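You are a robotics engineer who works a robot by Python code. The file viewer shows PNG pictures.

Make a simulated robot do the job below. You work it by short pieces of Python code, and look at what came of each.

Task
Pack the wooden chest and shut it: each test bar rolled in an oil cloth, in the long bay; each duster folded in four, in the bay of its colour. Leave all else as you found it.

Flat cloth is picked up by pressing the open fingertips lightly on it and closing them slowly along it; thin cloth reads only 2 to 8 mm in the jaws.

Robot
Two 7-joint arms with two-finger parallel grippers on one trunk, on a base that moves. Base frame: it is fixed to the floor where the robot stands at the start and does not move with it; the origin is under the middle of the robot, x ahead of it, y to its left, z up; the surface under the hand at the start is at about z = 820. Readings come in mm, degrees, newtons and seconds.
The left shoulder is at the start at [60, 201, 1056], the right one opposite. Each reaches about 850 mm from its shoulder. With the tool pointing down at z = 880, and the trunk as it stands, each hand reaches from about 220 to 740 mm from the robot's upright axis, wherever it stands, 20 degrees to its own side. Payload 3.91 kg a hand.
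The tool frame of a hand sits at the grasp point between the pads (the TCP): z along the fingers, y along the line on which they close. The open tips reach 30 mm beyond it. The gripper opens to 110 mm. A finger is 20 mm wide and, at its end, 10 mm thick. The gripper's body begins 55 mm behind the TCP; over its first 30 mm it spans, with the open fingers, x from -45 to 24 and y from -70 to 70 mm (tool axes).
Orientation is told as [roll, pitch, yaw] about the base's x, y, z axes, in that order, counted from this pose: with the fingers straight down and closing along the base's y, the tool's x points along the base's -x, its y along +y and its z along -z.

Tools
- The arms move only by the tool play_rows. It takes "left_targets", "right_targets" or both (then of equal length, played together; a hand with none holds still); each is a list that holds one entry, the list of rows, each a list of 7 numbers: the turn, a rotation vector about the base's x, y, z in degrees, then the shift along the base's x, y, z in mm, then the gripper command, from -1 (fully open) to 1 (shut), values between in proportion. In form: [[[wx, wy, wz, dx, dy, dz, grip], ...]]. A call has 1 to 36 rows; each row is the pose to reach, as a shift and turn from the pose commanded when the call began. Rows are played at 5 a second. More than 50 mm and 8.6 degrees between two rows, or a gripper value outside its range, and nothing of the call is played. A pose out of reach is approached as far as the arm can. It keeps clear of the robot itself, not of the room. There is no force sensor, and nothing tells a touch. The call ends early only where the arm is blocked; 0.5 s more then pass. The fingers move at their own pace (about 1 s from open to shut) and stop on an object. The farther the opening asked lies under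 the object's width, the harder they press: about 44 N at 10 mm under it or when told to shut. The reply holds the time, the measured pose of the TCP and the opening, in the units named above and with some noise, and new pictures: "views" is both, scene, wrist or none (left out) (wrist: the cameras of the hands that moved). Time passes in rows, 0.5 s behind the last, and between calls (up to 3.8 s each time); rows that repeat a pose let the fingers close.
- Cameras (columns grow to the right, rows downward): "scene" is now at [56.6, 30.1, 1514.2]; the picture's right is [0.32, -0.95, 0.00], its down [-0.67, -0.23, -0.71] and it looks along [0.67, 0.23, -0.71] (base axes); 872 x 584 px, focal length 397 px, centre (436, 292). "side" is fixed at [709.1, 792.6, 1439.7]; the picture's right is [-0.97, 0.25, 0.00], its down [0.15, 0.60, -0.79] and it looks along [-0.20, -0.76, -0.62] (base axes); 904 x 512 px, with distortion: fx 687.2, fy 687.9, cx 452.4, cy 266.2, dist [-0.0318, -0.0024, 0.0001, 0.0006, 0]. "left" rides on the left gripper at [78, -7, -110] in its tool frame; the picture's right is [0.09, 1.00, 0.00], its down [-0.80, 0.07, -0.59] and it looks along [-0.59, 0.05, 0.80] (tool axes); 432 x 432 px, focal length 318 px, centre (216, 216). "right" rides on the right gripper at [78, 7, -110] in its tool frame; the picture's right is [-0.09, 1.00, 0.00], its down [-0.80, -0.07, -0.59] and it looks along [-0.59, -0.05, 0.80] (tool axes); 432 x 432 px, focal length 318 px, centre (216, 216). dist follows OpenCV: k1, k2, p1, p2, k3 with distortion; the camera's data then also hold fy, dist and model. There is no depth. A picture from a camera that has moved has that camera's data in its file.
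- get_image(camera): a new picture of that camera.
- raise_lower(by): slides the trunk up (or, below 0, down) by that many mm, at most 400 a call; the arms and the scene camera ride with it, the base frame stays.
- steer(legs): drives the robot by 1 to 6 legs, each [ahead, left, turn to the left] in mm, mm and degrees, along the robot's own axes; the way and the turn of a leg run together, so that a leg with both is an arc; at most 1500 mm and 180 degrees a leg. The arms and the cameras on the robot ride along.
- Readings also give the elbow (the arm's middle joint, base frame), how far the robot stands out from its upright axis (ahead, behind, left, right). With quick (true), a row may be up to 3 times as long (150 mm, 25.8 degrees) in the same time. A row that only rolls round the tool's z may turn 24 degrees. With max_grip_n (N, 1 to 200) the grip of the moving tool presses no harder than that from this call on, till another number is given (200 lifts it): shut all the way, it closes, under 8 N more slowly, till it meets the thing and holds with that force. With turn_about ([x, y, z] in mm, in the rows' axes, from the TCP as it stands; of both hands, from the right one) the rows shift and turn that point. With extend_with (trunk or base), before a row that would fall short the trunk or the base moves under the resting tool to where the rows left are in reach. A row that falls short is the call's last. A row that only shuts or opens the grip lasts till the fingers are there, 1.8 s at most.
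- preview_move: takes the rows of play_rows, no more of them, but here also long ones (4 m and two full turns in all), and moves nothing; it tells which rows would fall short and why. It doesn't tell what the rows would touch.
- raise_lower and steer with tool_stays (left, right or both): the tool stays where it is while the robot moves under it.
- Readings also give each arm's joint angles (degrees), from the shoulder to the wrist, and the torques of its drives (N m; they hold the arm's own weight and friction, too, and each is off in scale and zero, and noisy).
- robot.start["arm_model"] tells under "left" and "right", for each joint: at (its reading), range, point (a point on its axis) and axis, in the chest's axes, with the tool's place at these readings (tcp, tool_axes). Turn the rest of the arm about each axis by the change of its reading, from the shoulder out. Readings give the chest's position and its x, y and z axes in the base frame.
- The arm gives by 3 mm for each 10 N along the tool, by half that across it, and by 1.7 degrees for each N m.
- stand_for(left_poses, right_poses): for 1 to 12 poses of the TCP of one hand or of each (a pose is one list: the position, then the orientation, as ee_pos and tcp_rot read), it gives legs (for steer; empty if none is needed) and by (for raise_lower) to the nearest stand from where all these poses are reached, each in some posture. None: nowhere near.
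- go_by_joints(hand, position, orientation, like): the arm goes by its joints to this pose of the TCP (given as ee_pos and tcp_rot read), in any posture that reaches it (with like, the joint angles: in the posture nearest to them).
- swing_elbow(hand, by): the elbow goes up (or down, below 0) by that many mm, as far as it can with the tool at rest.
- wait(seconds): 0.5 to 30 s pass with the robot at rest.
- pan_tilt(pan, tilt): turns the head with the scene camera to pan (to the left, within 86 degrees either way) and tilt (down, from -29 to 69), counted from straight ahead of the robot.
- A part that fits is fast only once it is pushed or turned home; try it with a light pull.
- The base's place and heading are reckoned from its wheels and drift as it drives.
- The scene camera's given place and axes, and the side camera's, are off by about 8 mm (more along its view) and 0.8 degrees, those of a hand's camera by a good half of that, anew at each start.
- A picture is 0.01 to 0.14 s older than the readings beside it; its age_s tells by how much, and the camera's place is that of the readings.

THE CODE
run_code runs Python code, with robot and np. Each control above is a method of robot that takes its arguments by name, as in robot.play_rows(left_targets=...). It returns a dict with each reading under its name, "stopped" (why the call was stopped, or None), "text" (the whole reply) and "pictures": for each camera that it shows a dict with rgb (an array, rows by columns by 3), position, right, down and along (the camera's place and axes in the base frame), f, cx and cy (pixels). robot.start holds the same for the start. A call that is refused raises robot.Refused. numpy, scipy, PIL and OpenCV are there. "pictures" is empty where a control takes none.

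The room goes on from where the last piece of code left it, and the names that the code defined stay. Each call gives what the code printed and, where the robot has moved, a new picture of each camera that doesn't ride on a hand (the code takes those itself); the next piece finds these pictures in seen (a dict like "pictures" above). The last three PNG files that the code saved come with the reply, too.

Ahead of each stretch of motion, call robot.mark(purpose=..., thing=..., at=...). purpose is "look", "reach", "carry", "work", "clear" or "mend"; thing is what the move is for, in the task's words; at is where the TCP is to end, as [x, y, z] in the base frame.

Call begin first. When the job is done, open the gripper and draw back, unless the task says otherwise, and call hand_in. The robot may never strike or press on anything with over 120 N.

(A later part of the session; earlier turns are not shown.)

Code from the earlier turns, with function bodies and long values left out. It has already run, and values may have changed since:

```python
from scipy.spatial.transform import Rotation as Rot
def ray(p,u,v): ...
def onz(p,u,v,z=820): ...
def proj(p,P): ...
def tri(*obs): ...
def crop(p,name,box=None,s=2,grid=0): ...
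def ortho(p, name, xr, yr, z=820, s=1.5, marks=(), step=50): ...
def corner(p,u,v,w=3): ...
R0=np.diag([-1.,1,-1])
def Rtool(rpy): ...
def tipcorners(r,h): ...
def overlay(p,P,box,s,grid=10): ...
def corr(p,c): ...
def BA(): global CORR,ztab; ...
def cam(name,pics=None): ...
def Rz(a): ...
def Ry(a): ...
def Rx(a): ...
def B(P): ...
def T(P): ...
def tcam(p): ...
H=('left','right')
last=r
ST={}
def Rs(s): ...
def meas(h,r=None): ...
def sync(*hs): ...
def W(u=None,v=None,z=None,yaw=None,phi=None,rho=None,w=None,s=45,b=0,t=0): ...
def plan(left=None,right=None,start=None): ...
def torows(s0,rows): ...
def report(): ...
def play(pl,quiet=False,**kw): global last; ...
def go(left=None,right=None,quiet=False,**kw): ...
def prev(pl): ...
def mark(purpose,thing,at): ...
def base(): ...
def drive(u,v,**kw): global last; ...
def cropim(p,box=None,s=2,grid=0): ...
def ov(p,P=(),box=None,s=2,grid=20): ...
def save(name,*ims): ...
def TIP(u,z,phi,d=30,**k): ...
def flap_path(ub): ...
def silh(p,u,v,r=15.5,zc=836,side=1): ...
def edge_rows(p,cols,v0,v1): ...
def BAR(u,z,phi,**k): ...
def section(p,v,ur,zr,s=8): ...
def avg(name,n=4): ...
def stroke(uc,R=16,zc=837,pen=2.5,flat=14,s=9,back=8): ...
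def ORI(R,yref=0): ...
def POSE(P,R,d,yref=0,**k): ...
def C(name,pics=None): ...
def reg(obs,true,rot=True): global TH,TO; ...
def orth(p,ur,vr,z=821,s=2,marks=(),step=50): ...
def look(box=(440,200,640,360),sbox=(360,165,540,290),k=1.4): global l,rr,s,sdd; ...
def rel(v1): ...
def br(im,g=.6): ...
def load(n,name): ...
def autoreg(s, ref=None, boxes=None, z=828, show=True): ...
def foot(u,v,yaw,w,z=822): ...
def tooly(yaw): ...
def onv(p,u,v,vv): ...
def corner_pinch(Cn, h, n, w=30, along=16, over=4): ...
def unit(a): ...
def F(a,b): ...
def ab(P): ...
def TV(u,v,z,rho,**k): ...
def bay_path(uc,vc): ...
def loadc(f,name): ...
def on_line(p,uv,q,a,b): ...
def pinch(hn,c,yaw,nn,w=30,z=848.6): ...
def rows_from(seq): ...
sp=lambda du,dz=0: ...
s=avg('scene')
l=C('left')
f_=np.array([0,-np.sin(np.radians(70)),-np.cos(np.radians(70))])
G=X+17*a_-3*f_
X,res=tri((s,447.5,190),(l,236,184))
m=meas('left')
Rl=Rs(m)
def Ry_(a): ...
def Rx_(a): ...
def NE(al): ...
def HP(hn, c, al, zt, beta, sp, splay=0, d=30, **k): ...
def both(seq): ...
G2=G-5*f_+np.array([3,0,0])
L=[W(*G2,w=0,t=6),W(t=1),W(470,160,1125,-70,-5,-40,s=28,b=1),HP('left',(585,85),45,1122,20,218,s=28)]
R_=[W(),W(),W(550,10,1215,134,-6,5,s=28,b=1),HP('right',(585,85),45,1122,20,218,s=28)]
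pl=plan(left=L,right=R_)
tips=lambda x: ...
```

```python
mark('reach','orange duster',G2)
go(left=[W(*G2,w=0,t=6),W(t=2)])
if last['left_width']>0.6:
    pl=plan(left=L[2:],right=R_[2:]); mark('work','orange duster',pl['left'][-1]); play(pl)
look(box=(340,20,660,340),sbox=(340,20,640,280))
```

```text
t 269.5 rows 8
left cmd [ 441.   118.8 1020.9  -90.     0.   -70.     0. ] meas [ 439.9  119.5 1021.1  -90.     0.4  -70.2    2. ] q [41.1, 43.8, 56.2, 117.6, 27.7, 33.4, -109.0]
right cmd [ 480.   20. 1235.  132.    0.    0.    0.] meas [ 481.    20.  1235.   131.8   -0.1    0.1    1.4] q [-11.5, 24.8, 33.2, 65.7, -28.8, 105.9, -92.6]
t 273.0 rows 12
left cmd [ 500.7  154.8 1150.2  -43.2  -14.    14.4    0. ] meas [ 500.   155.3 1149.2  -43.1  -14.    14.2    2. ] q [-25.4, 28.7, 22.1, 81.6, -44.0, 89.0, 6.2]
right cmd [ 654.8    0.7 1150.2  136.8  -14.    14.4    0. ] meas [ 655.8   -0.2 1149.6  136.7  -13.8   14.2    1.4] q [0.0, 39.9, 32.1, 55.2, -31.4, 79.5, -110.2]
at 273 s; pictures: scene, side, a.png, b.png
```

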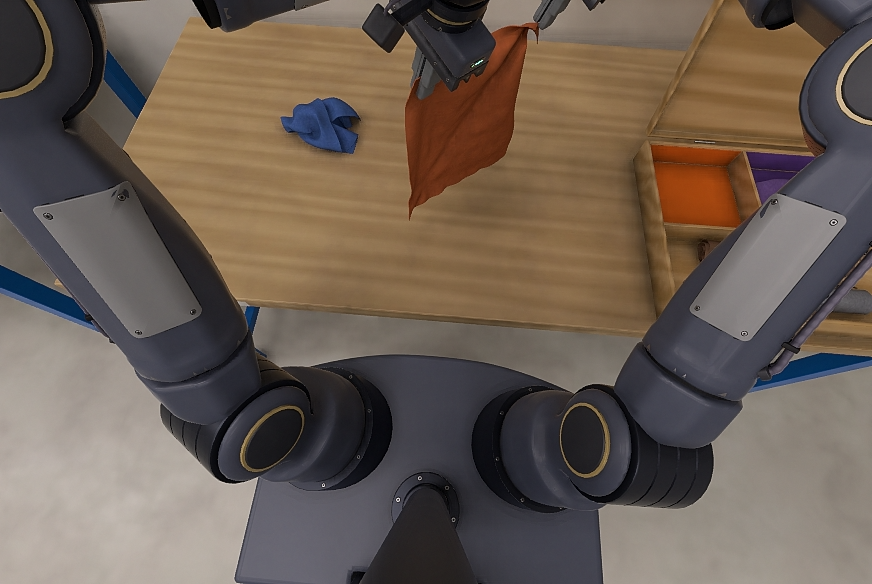

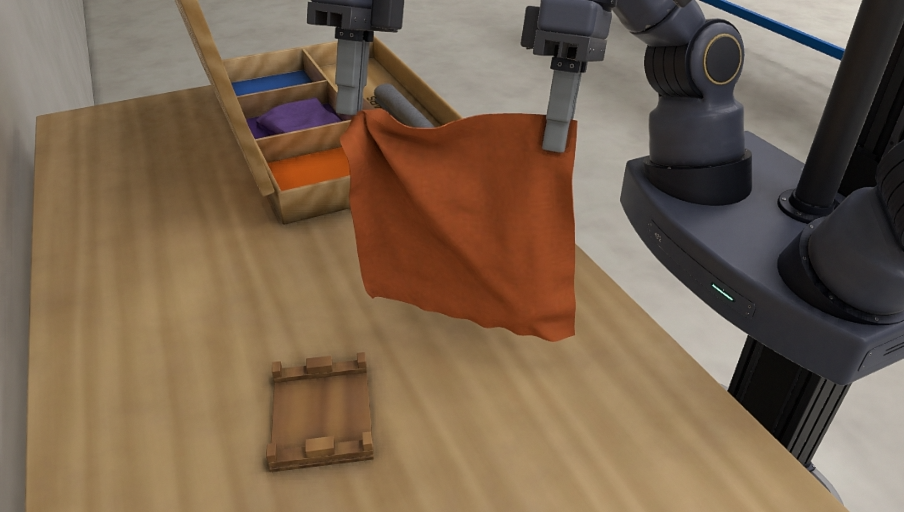

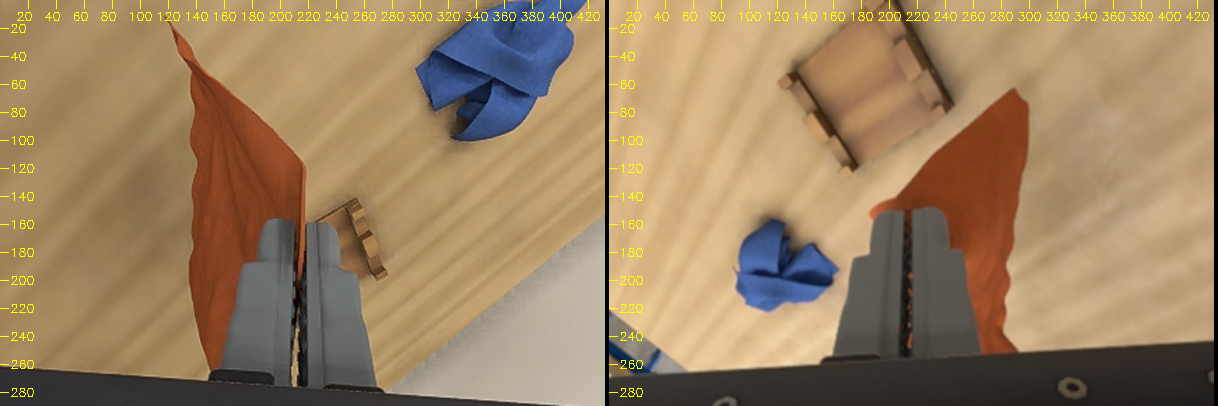

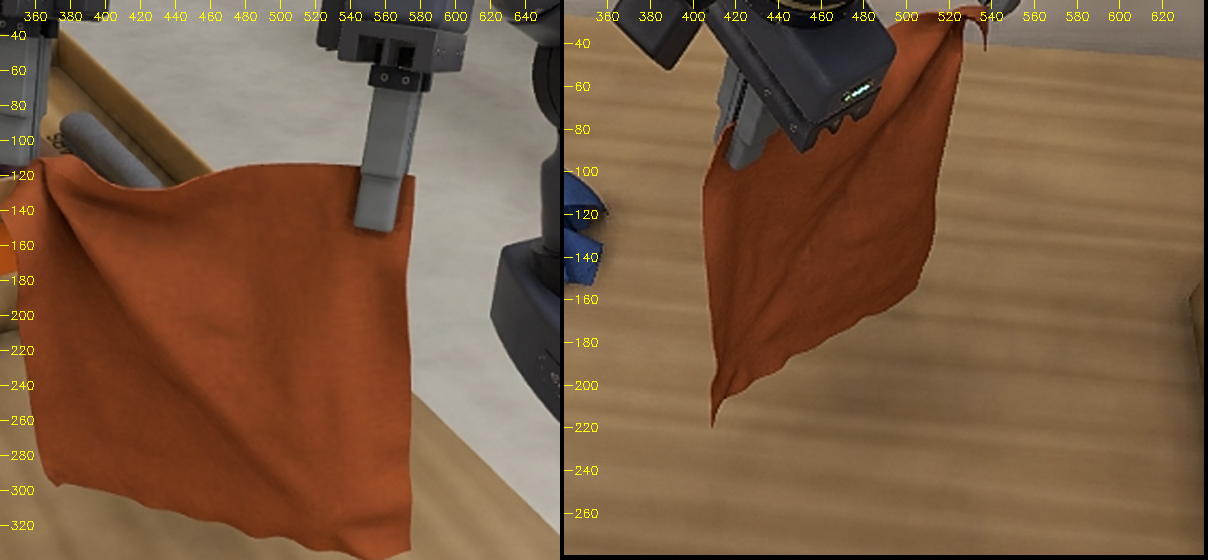

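```python
s=avg('scene',3);sdd=avg('side',3);l=C('left');rr=C('right')
n_,e_=NE(45); c0=np.array([585,85,0])
def ne(P): P=np.array(P); return np.array([(P-c0)@n_,(P-c0)@e_,P[2]]).round(0)
for nm,obs in dict(LL=[(s,409,220),(sdd,574,334)],LR=[(s,505,154),(sdd,372,297)],TR=[(s,537,43),(sdd,341,143)]).items():
    X,res=tri(*obs); print(nm,X,res,ne(X))
save('a.png',ov(sdd,[],(320,80,460,180),5),ov(s,[],(490,0,570,70),7))
save('b.png',ov(sdd,[],(330,260,600,360),4))
```

```text
LL [467.3 183.4 881. ] [0.2, 0.2] [-14. 153. 881.]
LR [653.4  11.1 866.1] [2.8, 2.8] [  -4. -101.  866.]
TR [ 670.1    2.9 1083.4] [1.7, 1.7] [   2. -118. 1083.]
at 274 s; pictures: a.png, b.png
```

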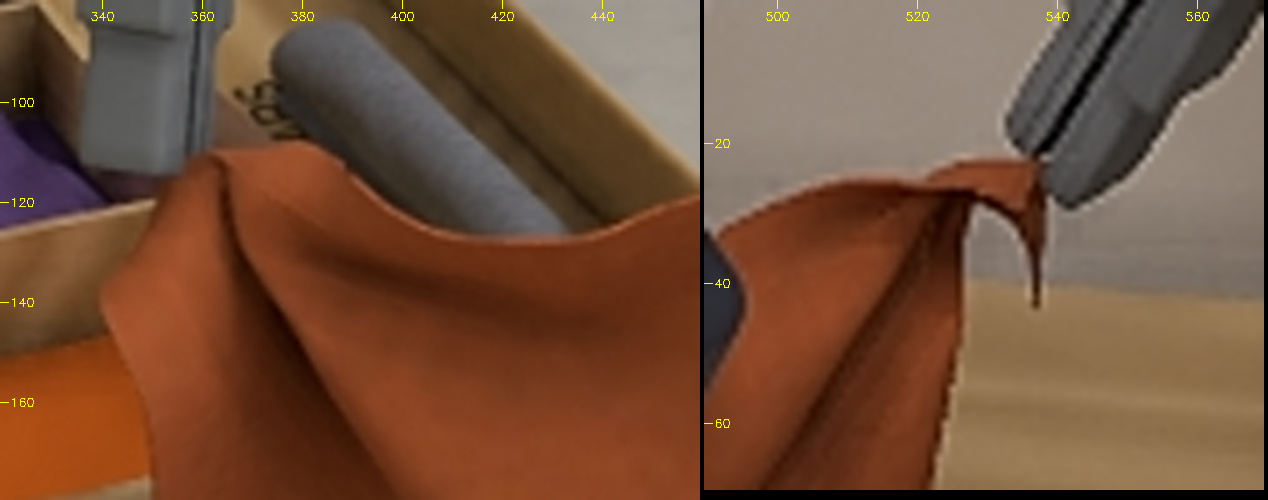

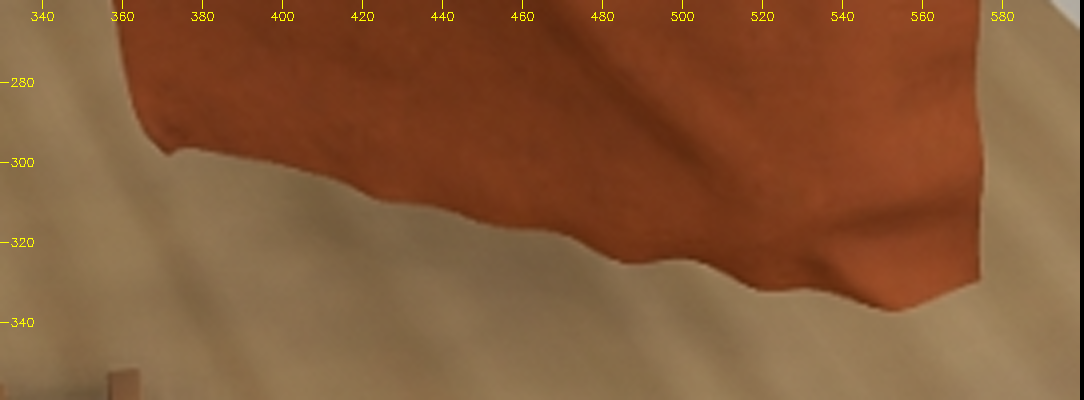

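```python
def FP(nn,zt,beta,sp,dz=0,de=0,al=45,**k):
    n_,e_=NE(al); c=c0+nn*n_+de*e_
    return (HP('left',c,al,zt-dz,beta,sp,**k),HP('right',c,al,zt+dz,beta,sp,**k))
def both(seq): return plan(left=[a for a,b in seq],right=[b for a,b in seq])
pl=both([FP(0,1072,20,224,6,s=22,b=.8),FP(-45,1046,18,224,6,s=18,b=1),FP(-105,998,13,224,6,s=22,b=1),FP(-160,952,6,224,5,s=22,b=1),FP(-198,926,0,224,4,s=16)])
prev(pl)
```

```text
every row is in reach
at 274 s; pictures: scene, side
```

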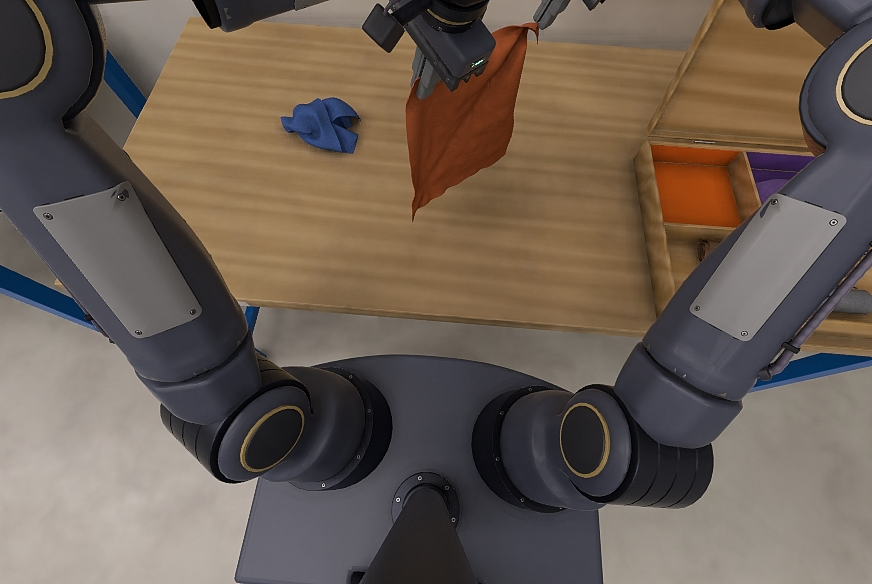

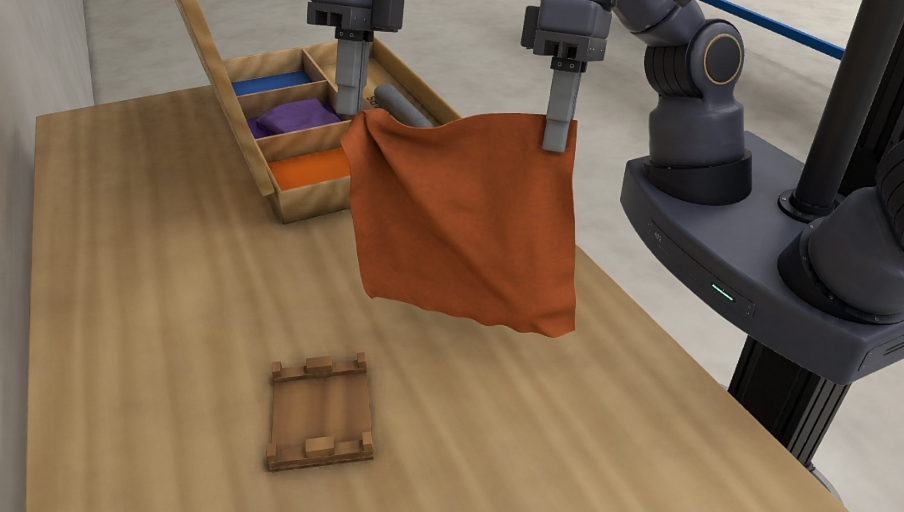

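```python
mark('work','orange duster',pl['left'][-1]); play(pl)
look(box=(340,160,700,400),sbox=(360,120,600,330))
```

```text
t 278.1 rows 15
left cmd [365.8  24.2 952.  -45.    0.   -0.    0. ] meas [366.5  25.8 951.6 -45.1   0.1  -0.1   2. ] q [-29.5, 44.2, 26.9, 104.7, -36.8, 57.7, 33.1]
right cmd [ 524.2 -134.2  960.   135.     0.    -0.     0. ] meas [ 523.8 -134.7  960.3  134.8   -0.     0.1    1.4] q [18.3, 30.0, 23.9, 96.9, -36.5, 61.7, -112.1]
at 278 s; pictures: scene, side, a.png, b.png
```

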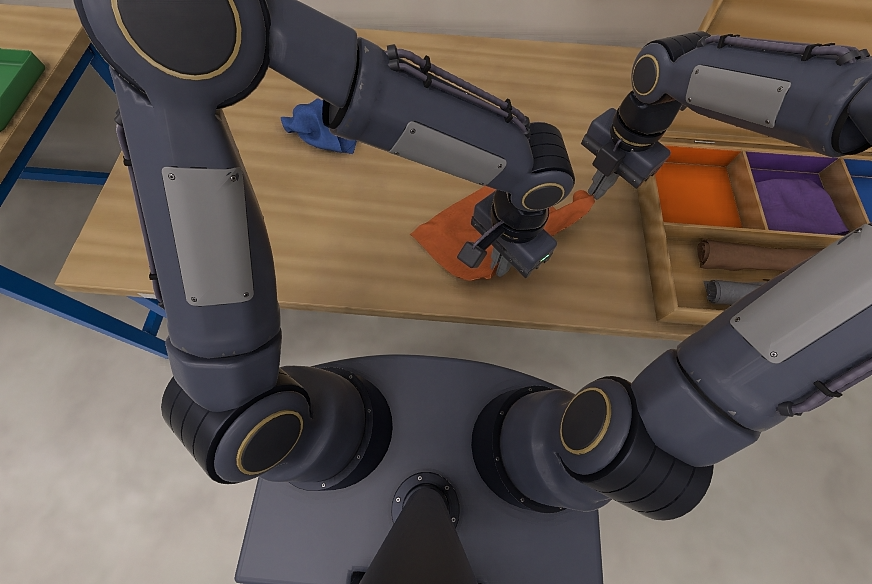

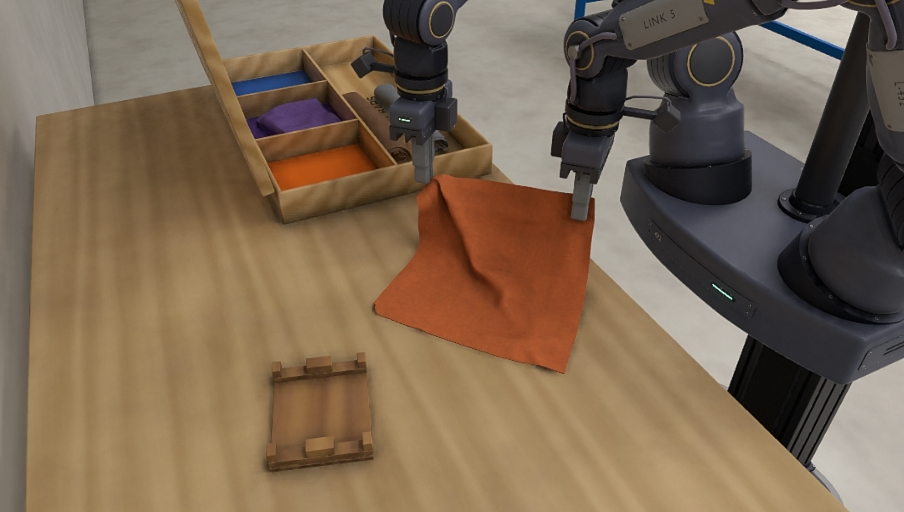

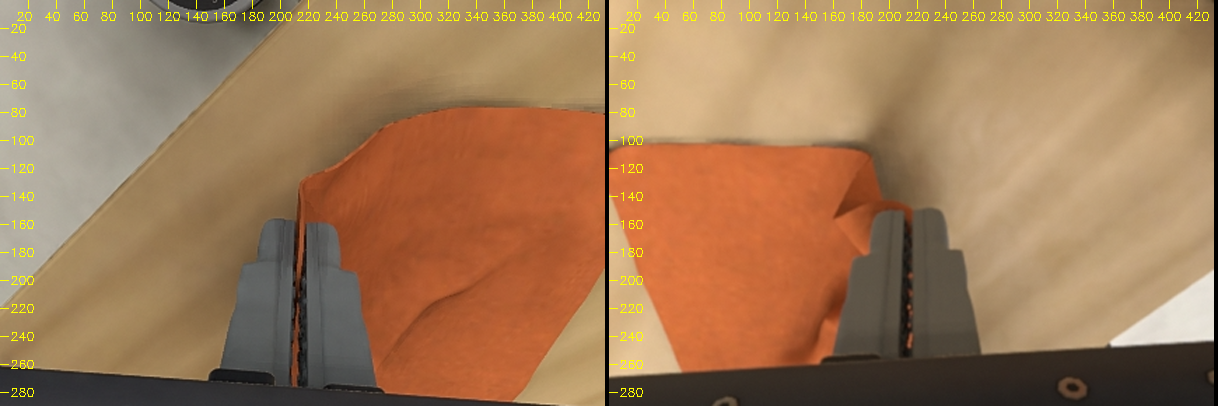

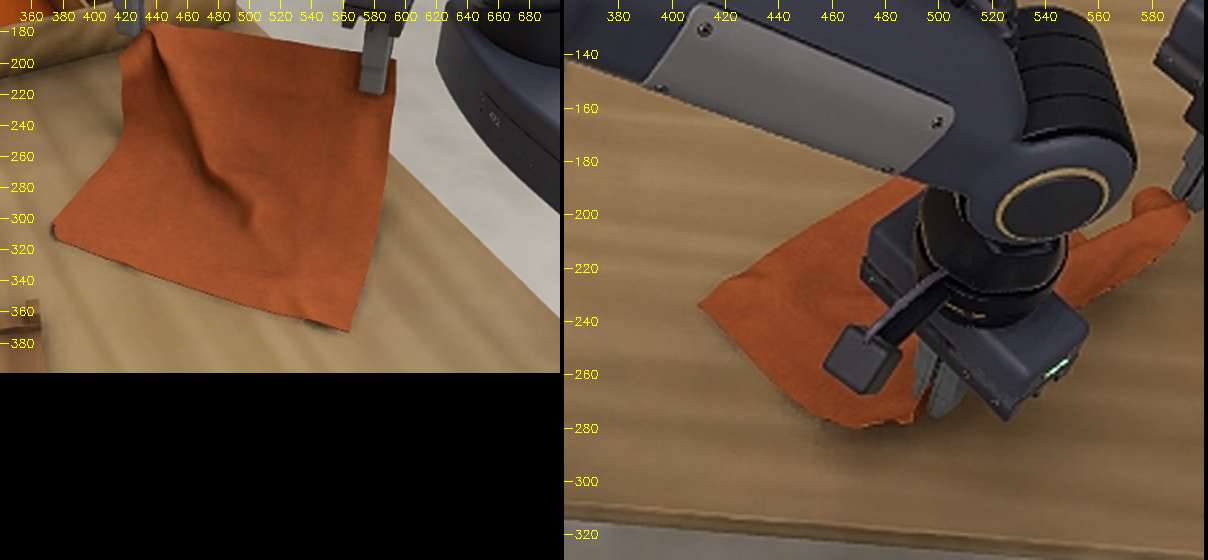

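```python
sdd=avg('side',4)
print('LL',ne(onz(sdd,564,373,821)),ne(onz(s,410,234,821)))
print('LR',ne(onz(sdd,372,308,823)),ne(onz(sdd,376,313,821)),ne(onz(rr,0,104,821)))
for px in [(320,77),(380,77),(430,80),(430,195),(370,285)]: print('l',px,ne(onz(l,*px,821)))
for px in [(30,101),(100,102),(170,105),(0,150),(50,262)]: print('r',px,ne(onz(rr,*px,821)))
save('a.png',ov(sdd,[],(360,285,420,335),10),ov(sdd,[],(520,335,590,385),10))
save('b.png',orth(sdd,(340,720),(-160,240),821,2))
```

```text
LL [ -7. 149. 821.] [ -7. 148. 821.]
LR [ -30. -119.  823.] [ -24. -111.  821.] [ -37. -125.  821.]
l (320, 77) [-126.  142.  821.]
l (380, 77) [-85. 145. 821.]
l (430, 80) [-49. 147. 821.]
l (430, 195) [ -3.  56. 821.]
l (370, 285) [-12. -61. 821.]
r (30, 101) [ -61. -125.  821.]
r (100, 102) [-113. -120.  821.]
r (170, 105) [-164. -113.  821.]
r (0, 150) [-19. -89. 821.]
r (50, 262) [ -8.  38. 821.]
at 278 s; pictures: a.png, b.png
```

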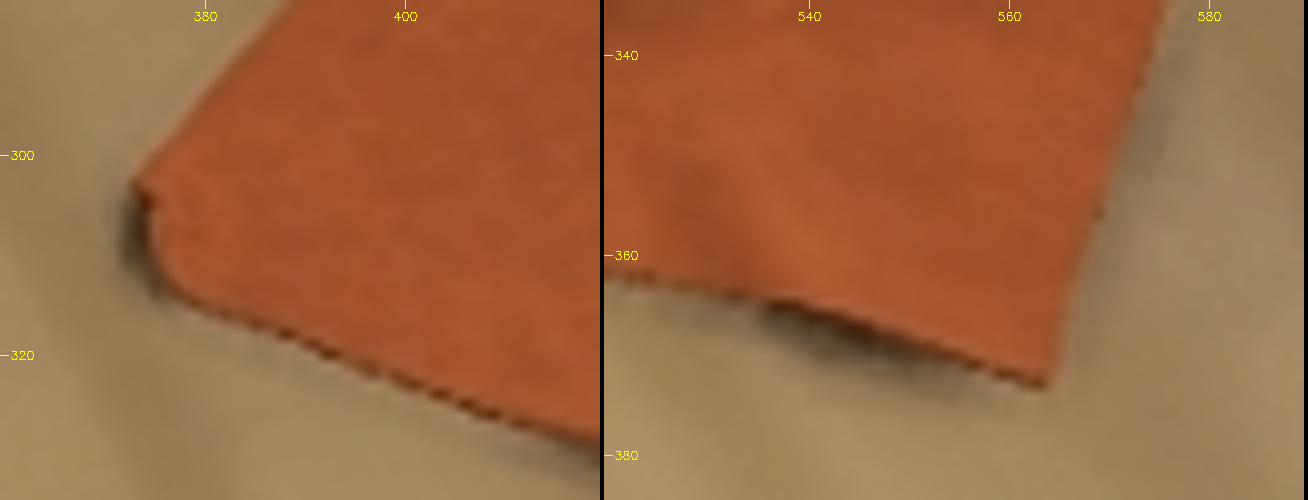

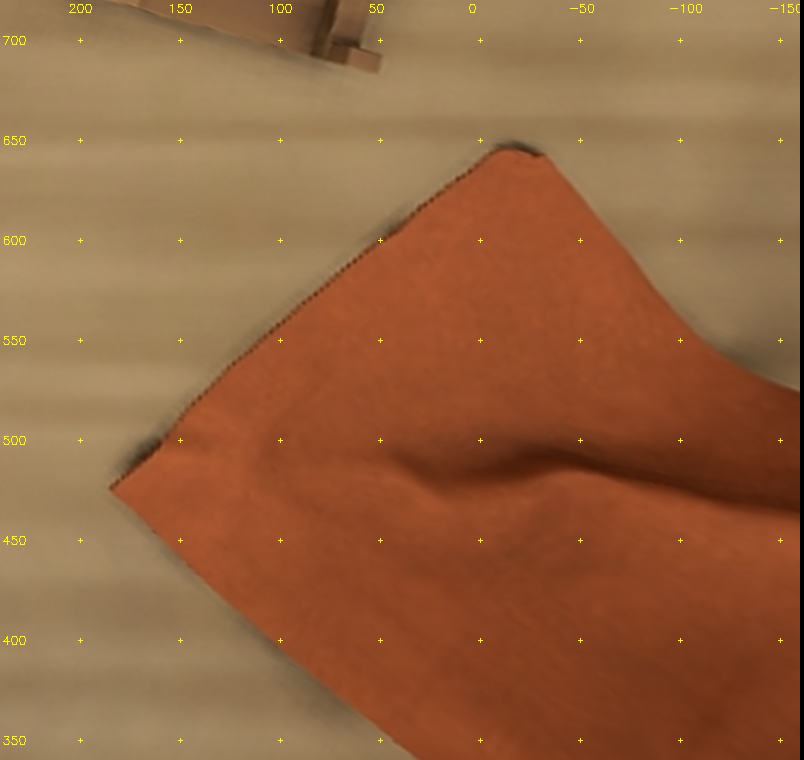

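```python
def Q(hn,nn,ee,zt,beta,al,**k):
    P=c0+nn*n_+ee*e_
    return HP(hn,P,al,zt,beta,0,**k)
L=[Q('left',-158,116,926,-8,44,s=16,b=1),Q('left',-108,123,914,-18,43,s=16,b=1),Q('left',-62,129,886,-28,42,s=16,b=1),Q('left',-38,132,856,-35,42,s=12)]
R_=[Q('right',-162,-108,932,4,44,s=16,b=1),Q('right',-116,-101,920,10,43,s=16,b=1),Q('right',-72,-95,894,16,42,s=16,b=1),Q('right',-50,-92,864,20,42,s=12)]
pl=plan(left=L,right=R_); prev(pl)
r=robot.preview_move(**{h+'_targets':[torows(ST[h],pl[h])] for h in pl})
if 'every row' in r['text']:
    mark('work','orange duster',pl['left'][-1]); play(pl)
    look(box=(340,200,640,400),sbox=(360,120,600,330))
```

```text
every row is in reach
t 282.1 rows 14
left cmd [477.6 163.  880.6 -42.3  25.2 -25.1   0. ] meas [477.7 164.  880.4 -42.3  25.3 -25.    2. ] q [14.2, 56.9, 34.0, 89.3, -20.2, 66.2, -18.9]
right cmd [607.1 -22.3 892.2 133.8 -14.7  13.7   0. ] meas [606.4 -23.8 893.3 133.7 -14.7  13.9   1.4] q [12.8, 45.3, 23.9, 93.3, -42.5, 36.1, -98.5]
at 282 s; pictures: scene, side, a.png, b.png
```

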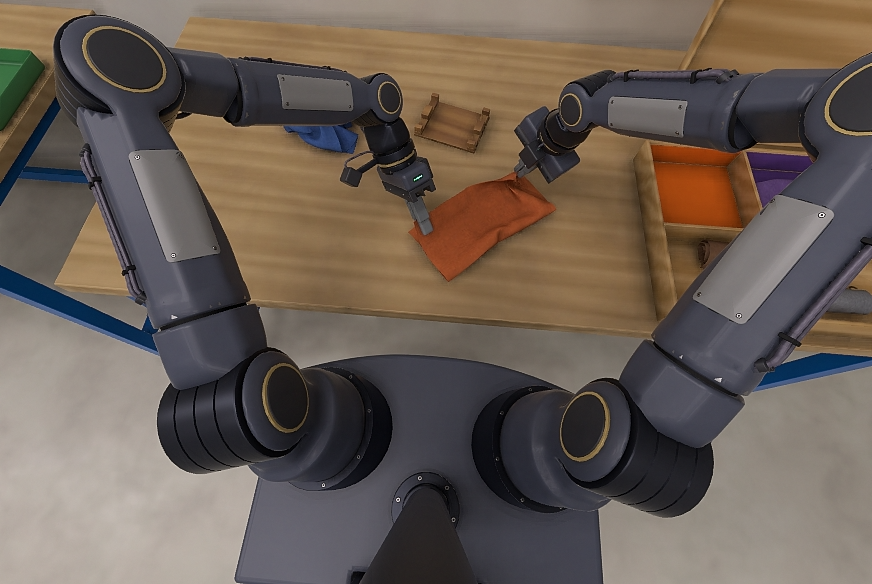

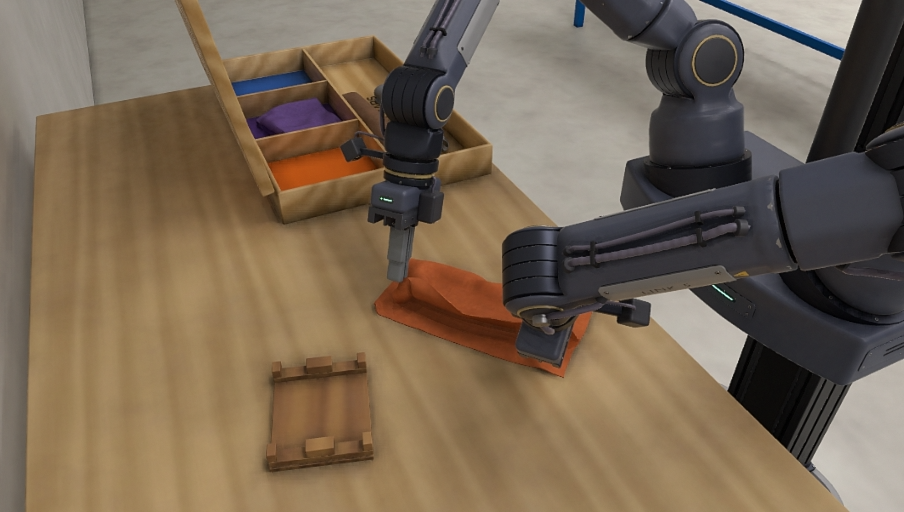

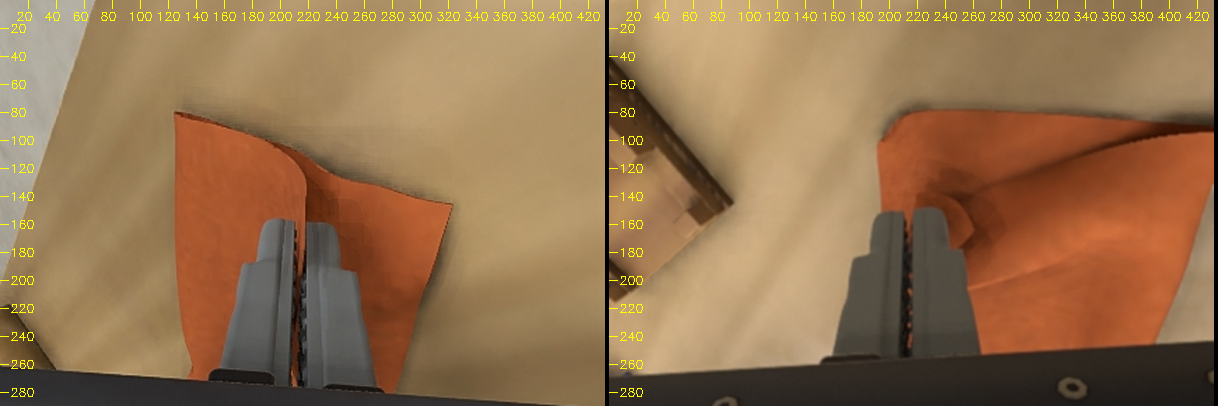

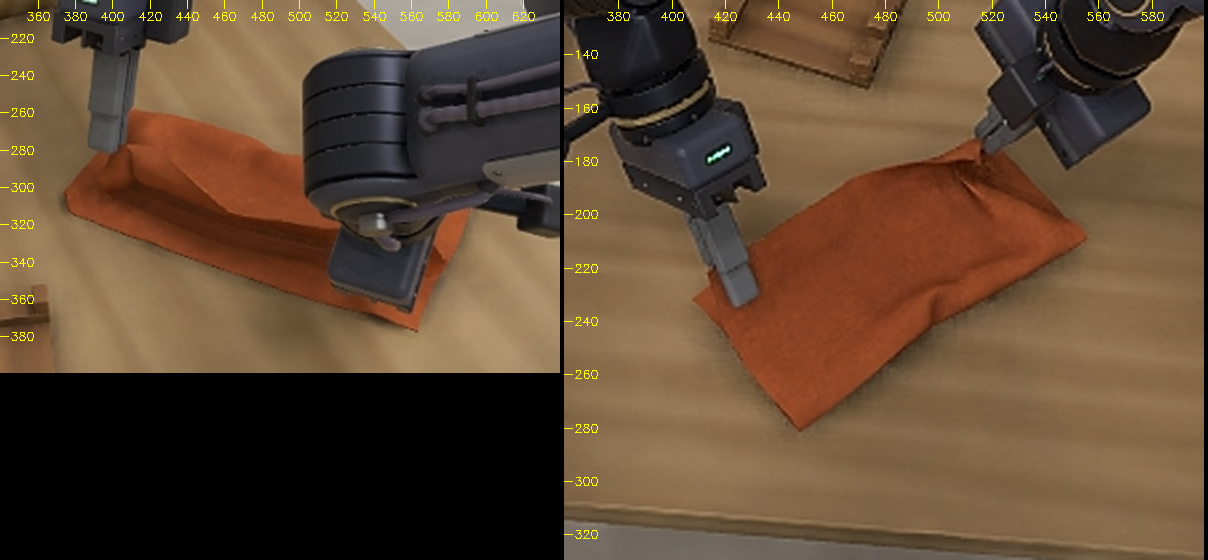

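```python
rr=avg('right',4);sdd=avg('side',4);s=avg('scene',4)
save('a.png',br(ov(rr,[],(170,70,340,240),4.5),1.2),br(ov(s,[],(480,150,560,225),9),1.3))
save('b.png',br(ov(sdd,[],(365,245,475,335),9),1.3))
print(ne(onz(l,323,146,822)),ne(onz(l,125,80,823)),ne(onz(rr,192,100,821)),ne(onz(rr,215,79,821)),ne(onz(s,555,208,823)),ne(onz(s,448,280,823)))
```

```text
[  2. 148. 822.] [-130.  157.  823.] [ -24. -114.  821.] [ -40. -124.  821.] [-144. -113.  823.] [-129.  156.  823.]
at 282 s; pictures: a.png, b.png
```

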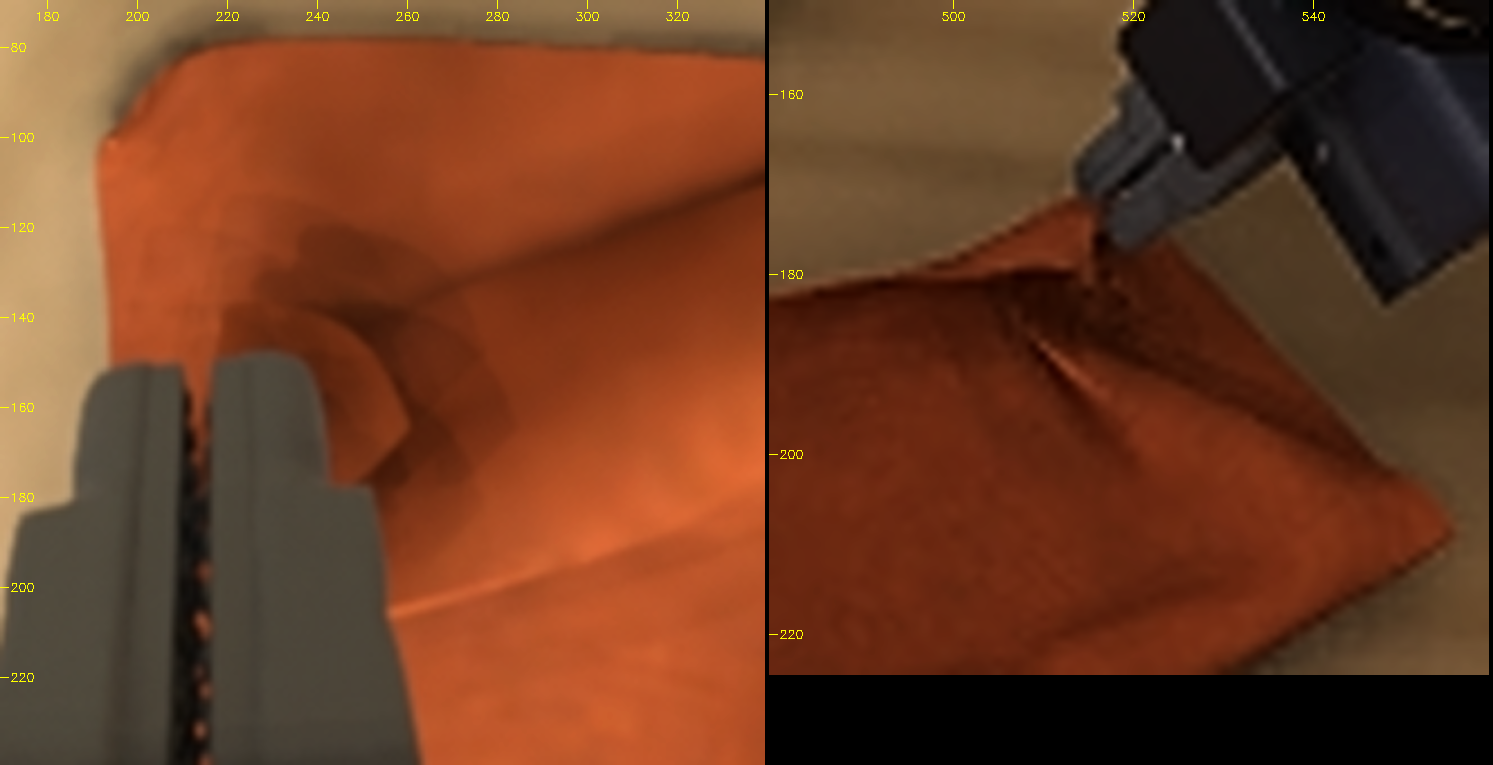

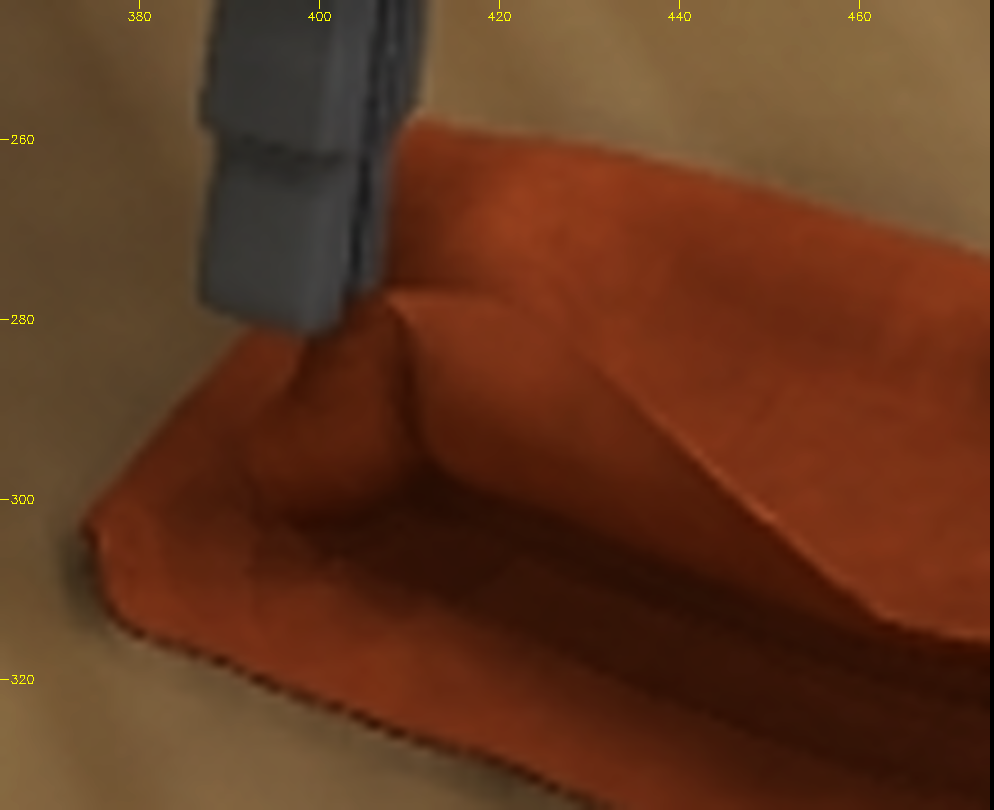

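```python
pl=plan(left=[Q('left',-29,132,840,-35,41,s=8)],right=[Q('right',-26,-92,848,-18,41,s=8)])
r=robot.preview_move(**{h+'_targets':[torows(ST[h],pl[h])] for h in pl}); print(r['text'][:300])
if 'every row' in r['text']:
    mark('work','orange duster',pl['right'][-1]); play(pl)
    look(box=(340,240,540,380),sbox=(390,140,570,290))
```

```text
every row is in reach
t 283.9 rows 6
left cmd [484.1 169.1 864.6 -43.3  25.7 -24.7   0. ] meas [485.6 170.8 864.6 -43.2  25.8 -25.3   2. ] q [15.5, 59.5, 34.2, 87.4, -21.9, 66.9, -20.7]
right cmd [638.7   7.6 876.5 132.4  13.5 -12.    0. ] meas [639.    6.2 876.4 132.6  13.7 -12.    1.4] q [-7.1, 70.8, 15.8, 47.7, -40.4, 88.9, -102.2]
at 284 s; pictures: scene, side, a.png, b.png
```

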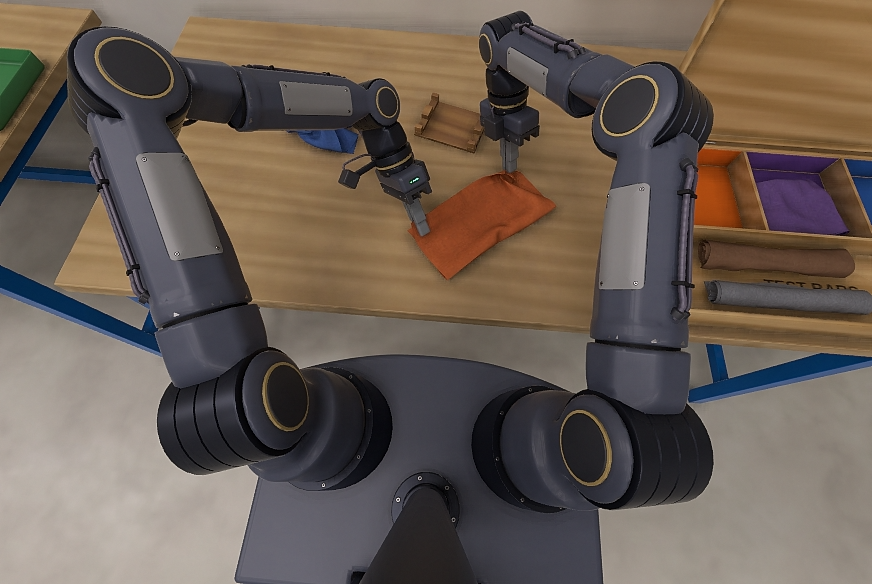

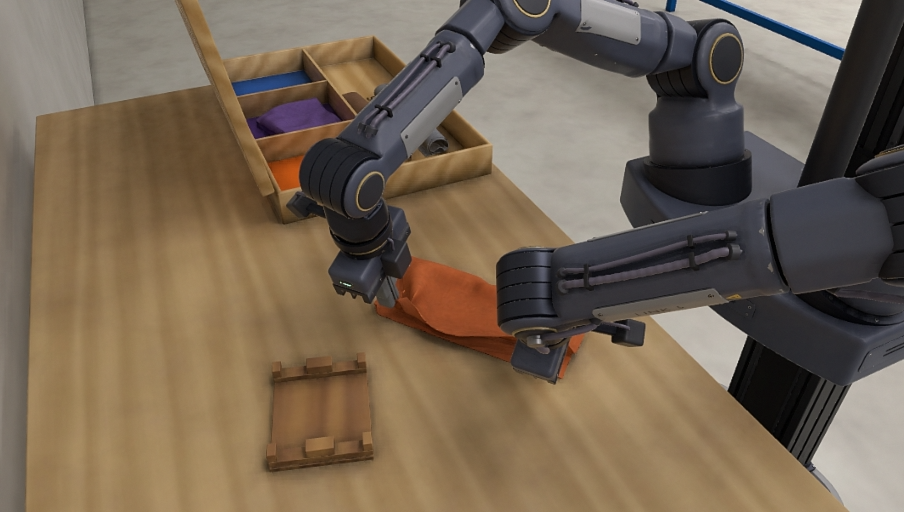

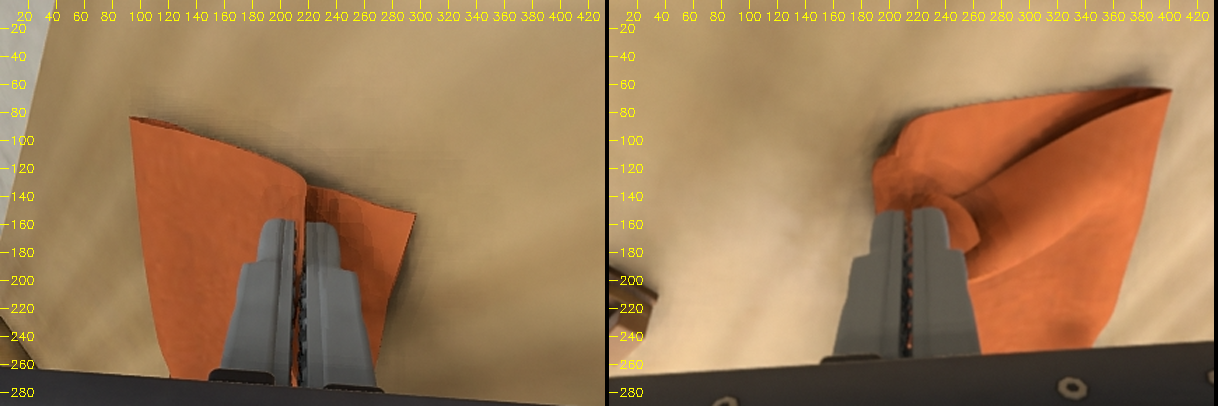

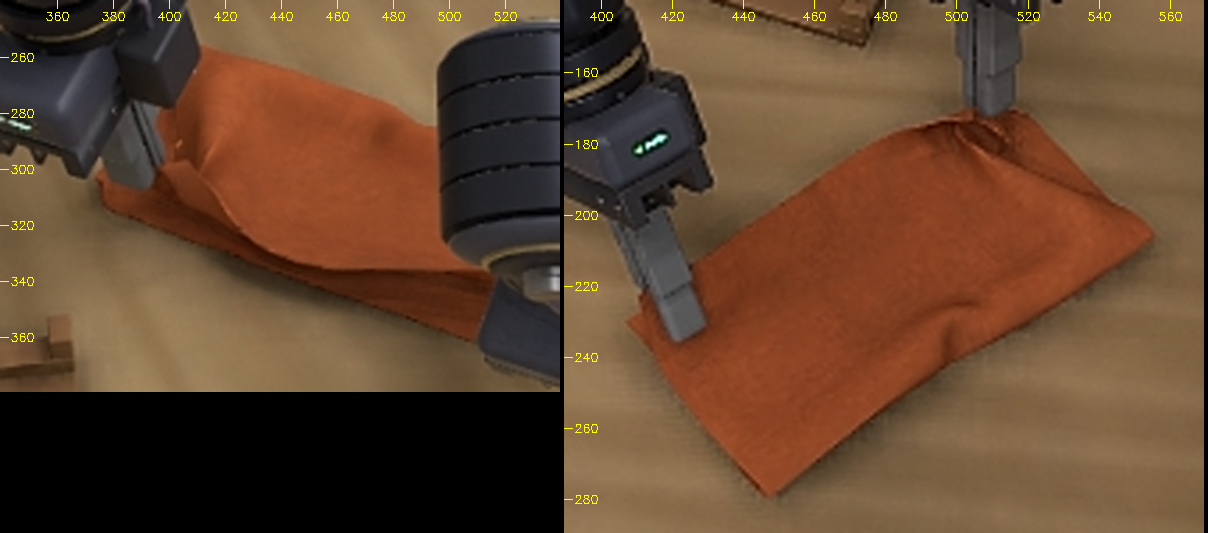

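```python
def back(hn,dist,extra=(0,0,0),**k):
    x=ST[hn]; return W(*(x[:3]-dist*Rs(x)[:,2]+np.array(extra,float)),**k)
L=[W(w=20,t=3),back('left',40,n_*8,s=16,b=1),Q('left',-30,120,935,-10,41,s=25,w=36)]
R_=[Q('right',-19,-95,842,-18,41,w=20,t=3),Q('right',-6,-97,880,-18,41,s=16,b=1),Q('right',-25,-105,935,0,41,s=25,w=36)]
pl=plan(left=L,right=R_); mark('clear','orange duster',pl['left'][-1]); play(pl)
look(box=(340,220,620,400),sbox=(390,140,570,290))
```

```text
t 286.4 rows 10
left cmd [482.9 152.1 964.5 -48.6   7.5  -6.6  36. ] meas [481.8 153.2 963.8 -48.8   7.5  -6.9  36.7] q [-0.5, 41.0, 31.3, 95.3, -31.1, 65.5, -3.3]
right cmd [641.6  -6.9 965.  131.    0.   -0.   36. ] meas [642.5  -8.  961.8 131.    0.2   0.1  35.8] q [-1.7, 52.7, 20.8, 63.9, -37.1, 75.0, -102.3]
at 286 s; pictures: scene, side, a.png, b.png
```

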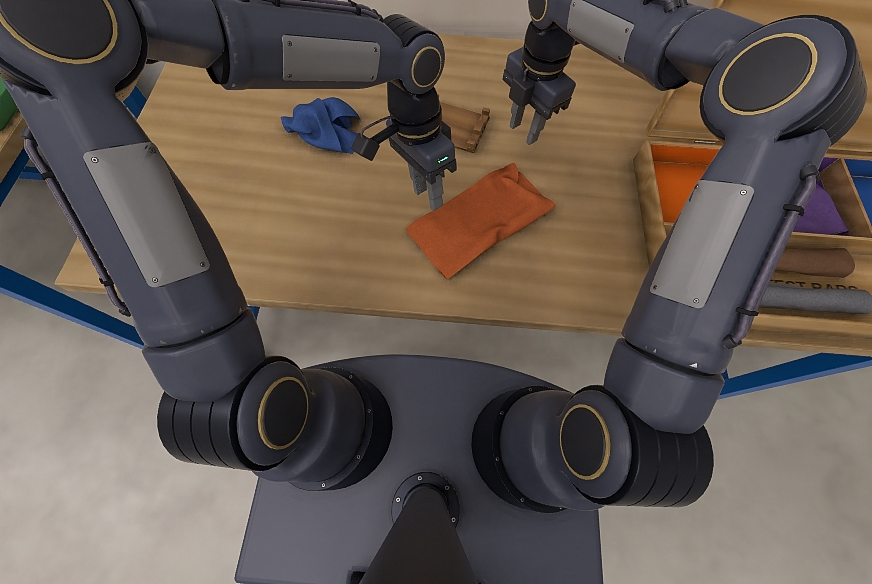

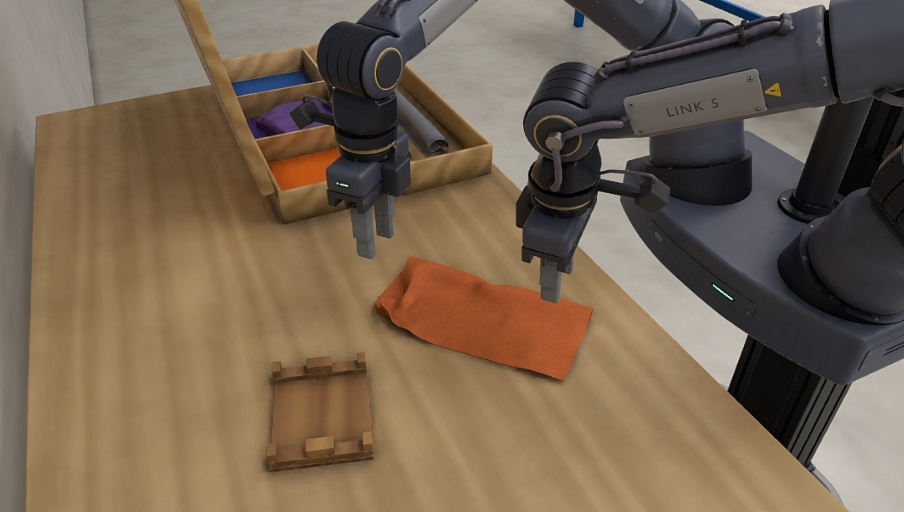

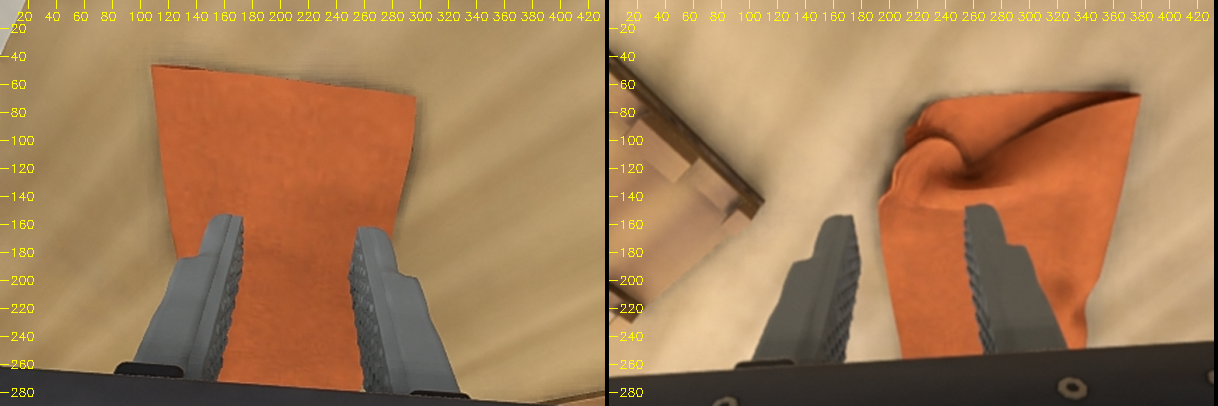

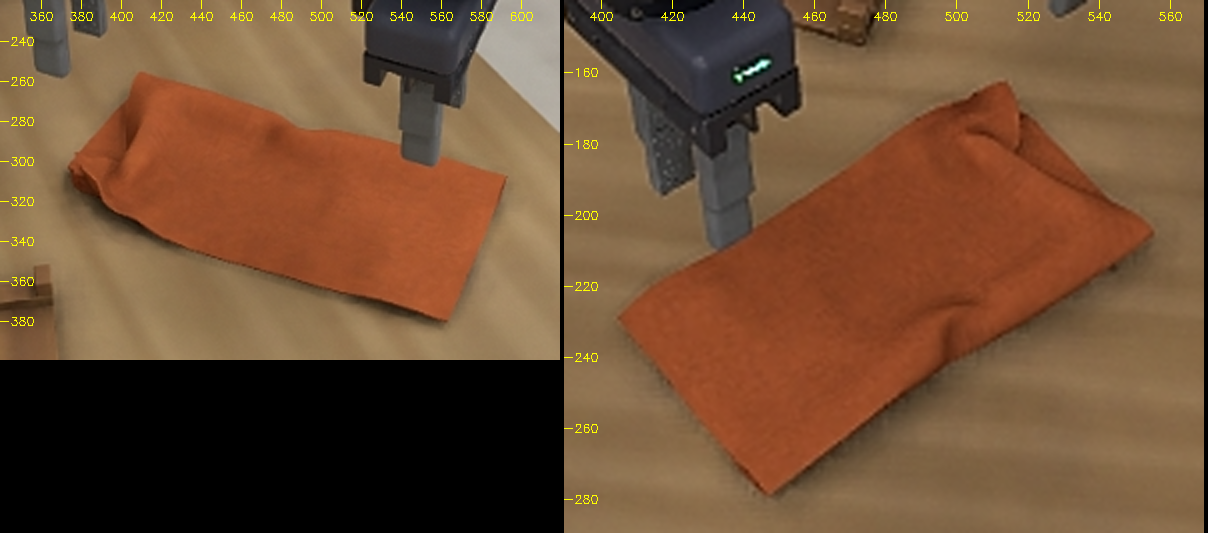

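```python
rr=avg('right',5);sdd=avg('side',5);s=avg('scene',5)
save('a.png',br(ov(rr,[],(180,50,390,220),4.2),1.15),br(ov(s,[],(480,150,565,230),8),1.3))
save('b.png',br(ov(sdd,[],(365,245,475,340),8),1.3),orth(rr,(520,700),(-140,60),823,4))
```

```text
at 286 s; pictures: a.png, b.png
```

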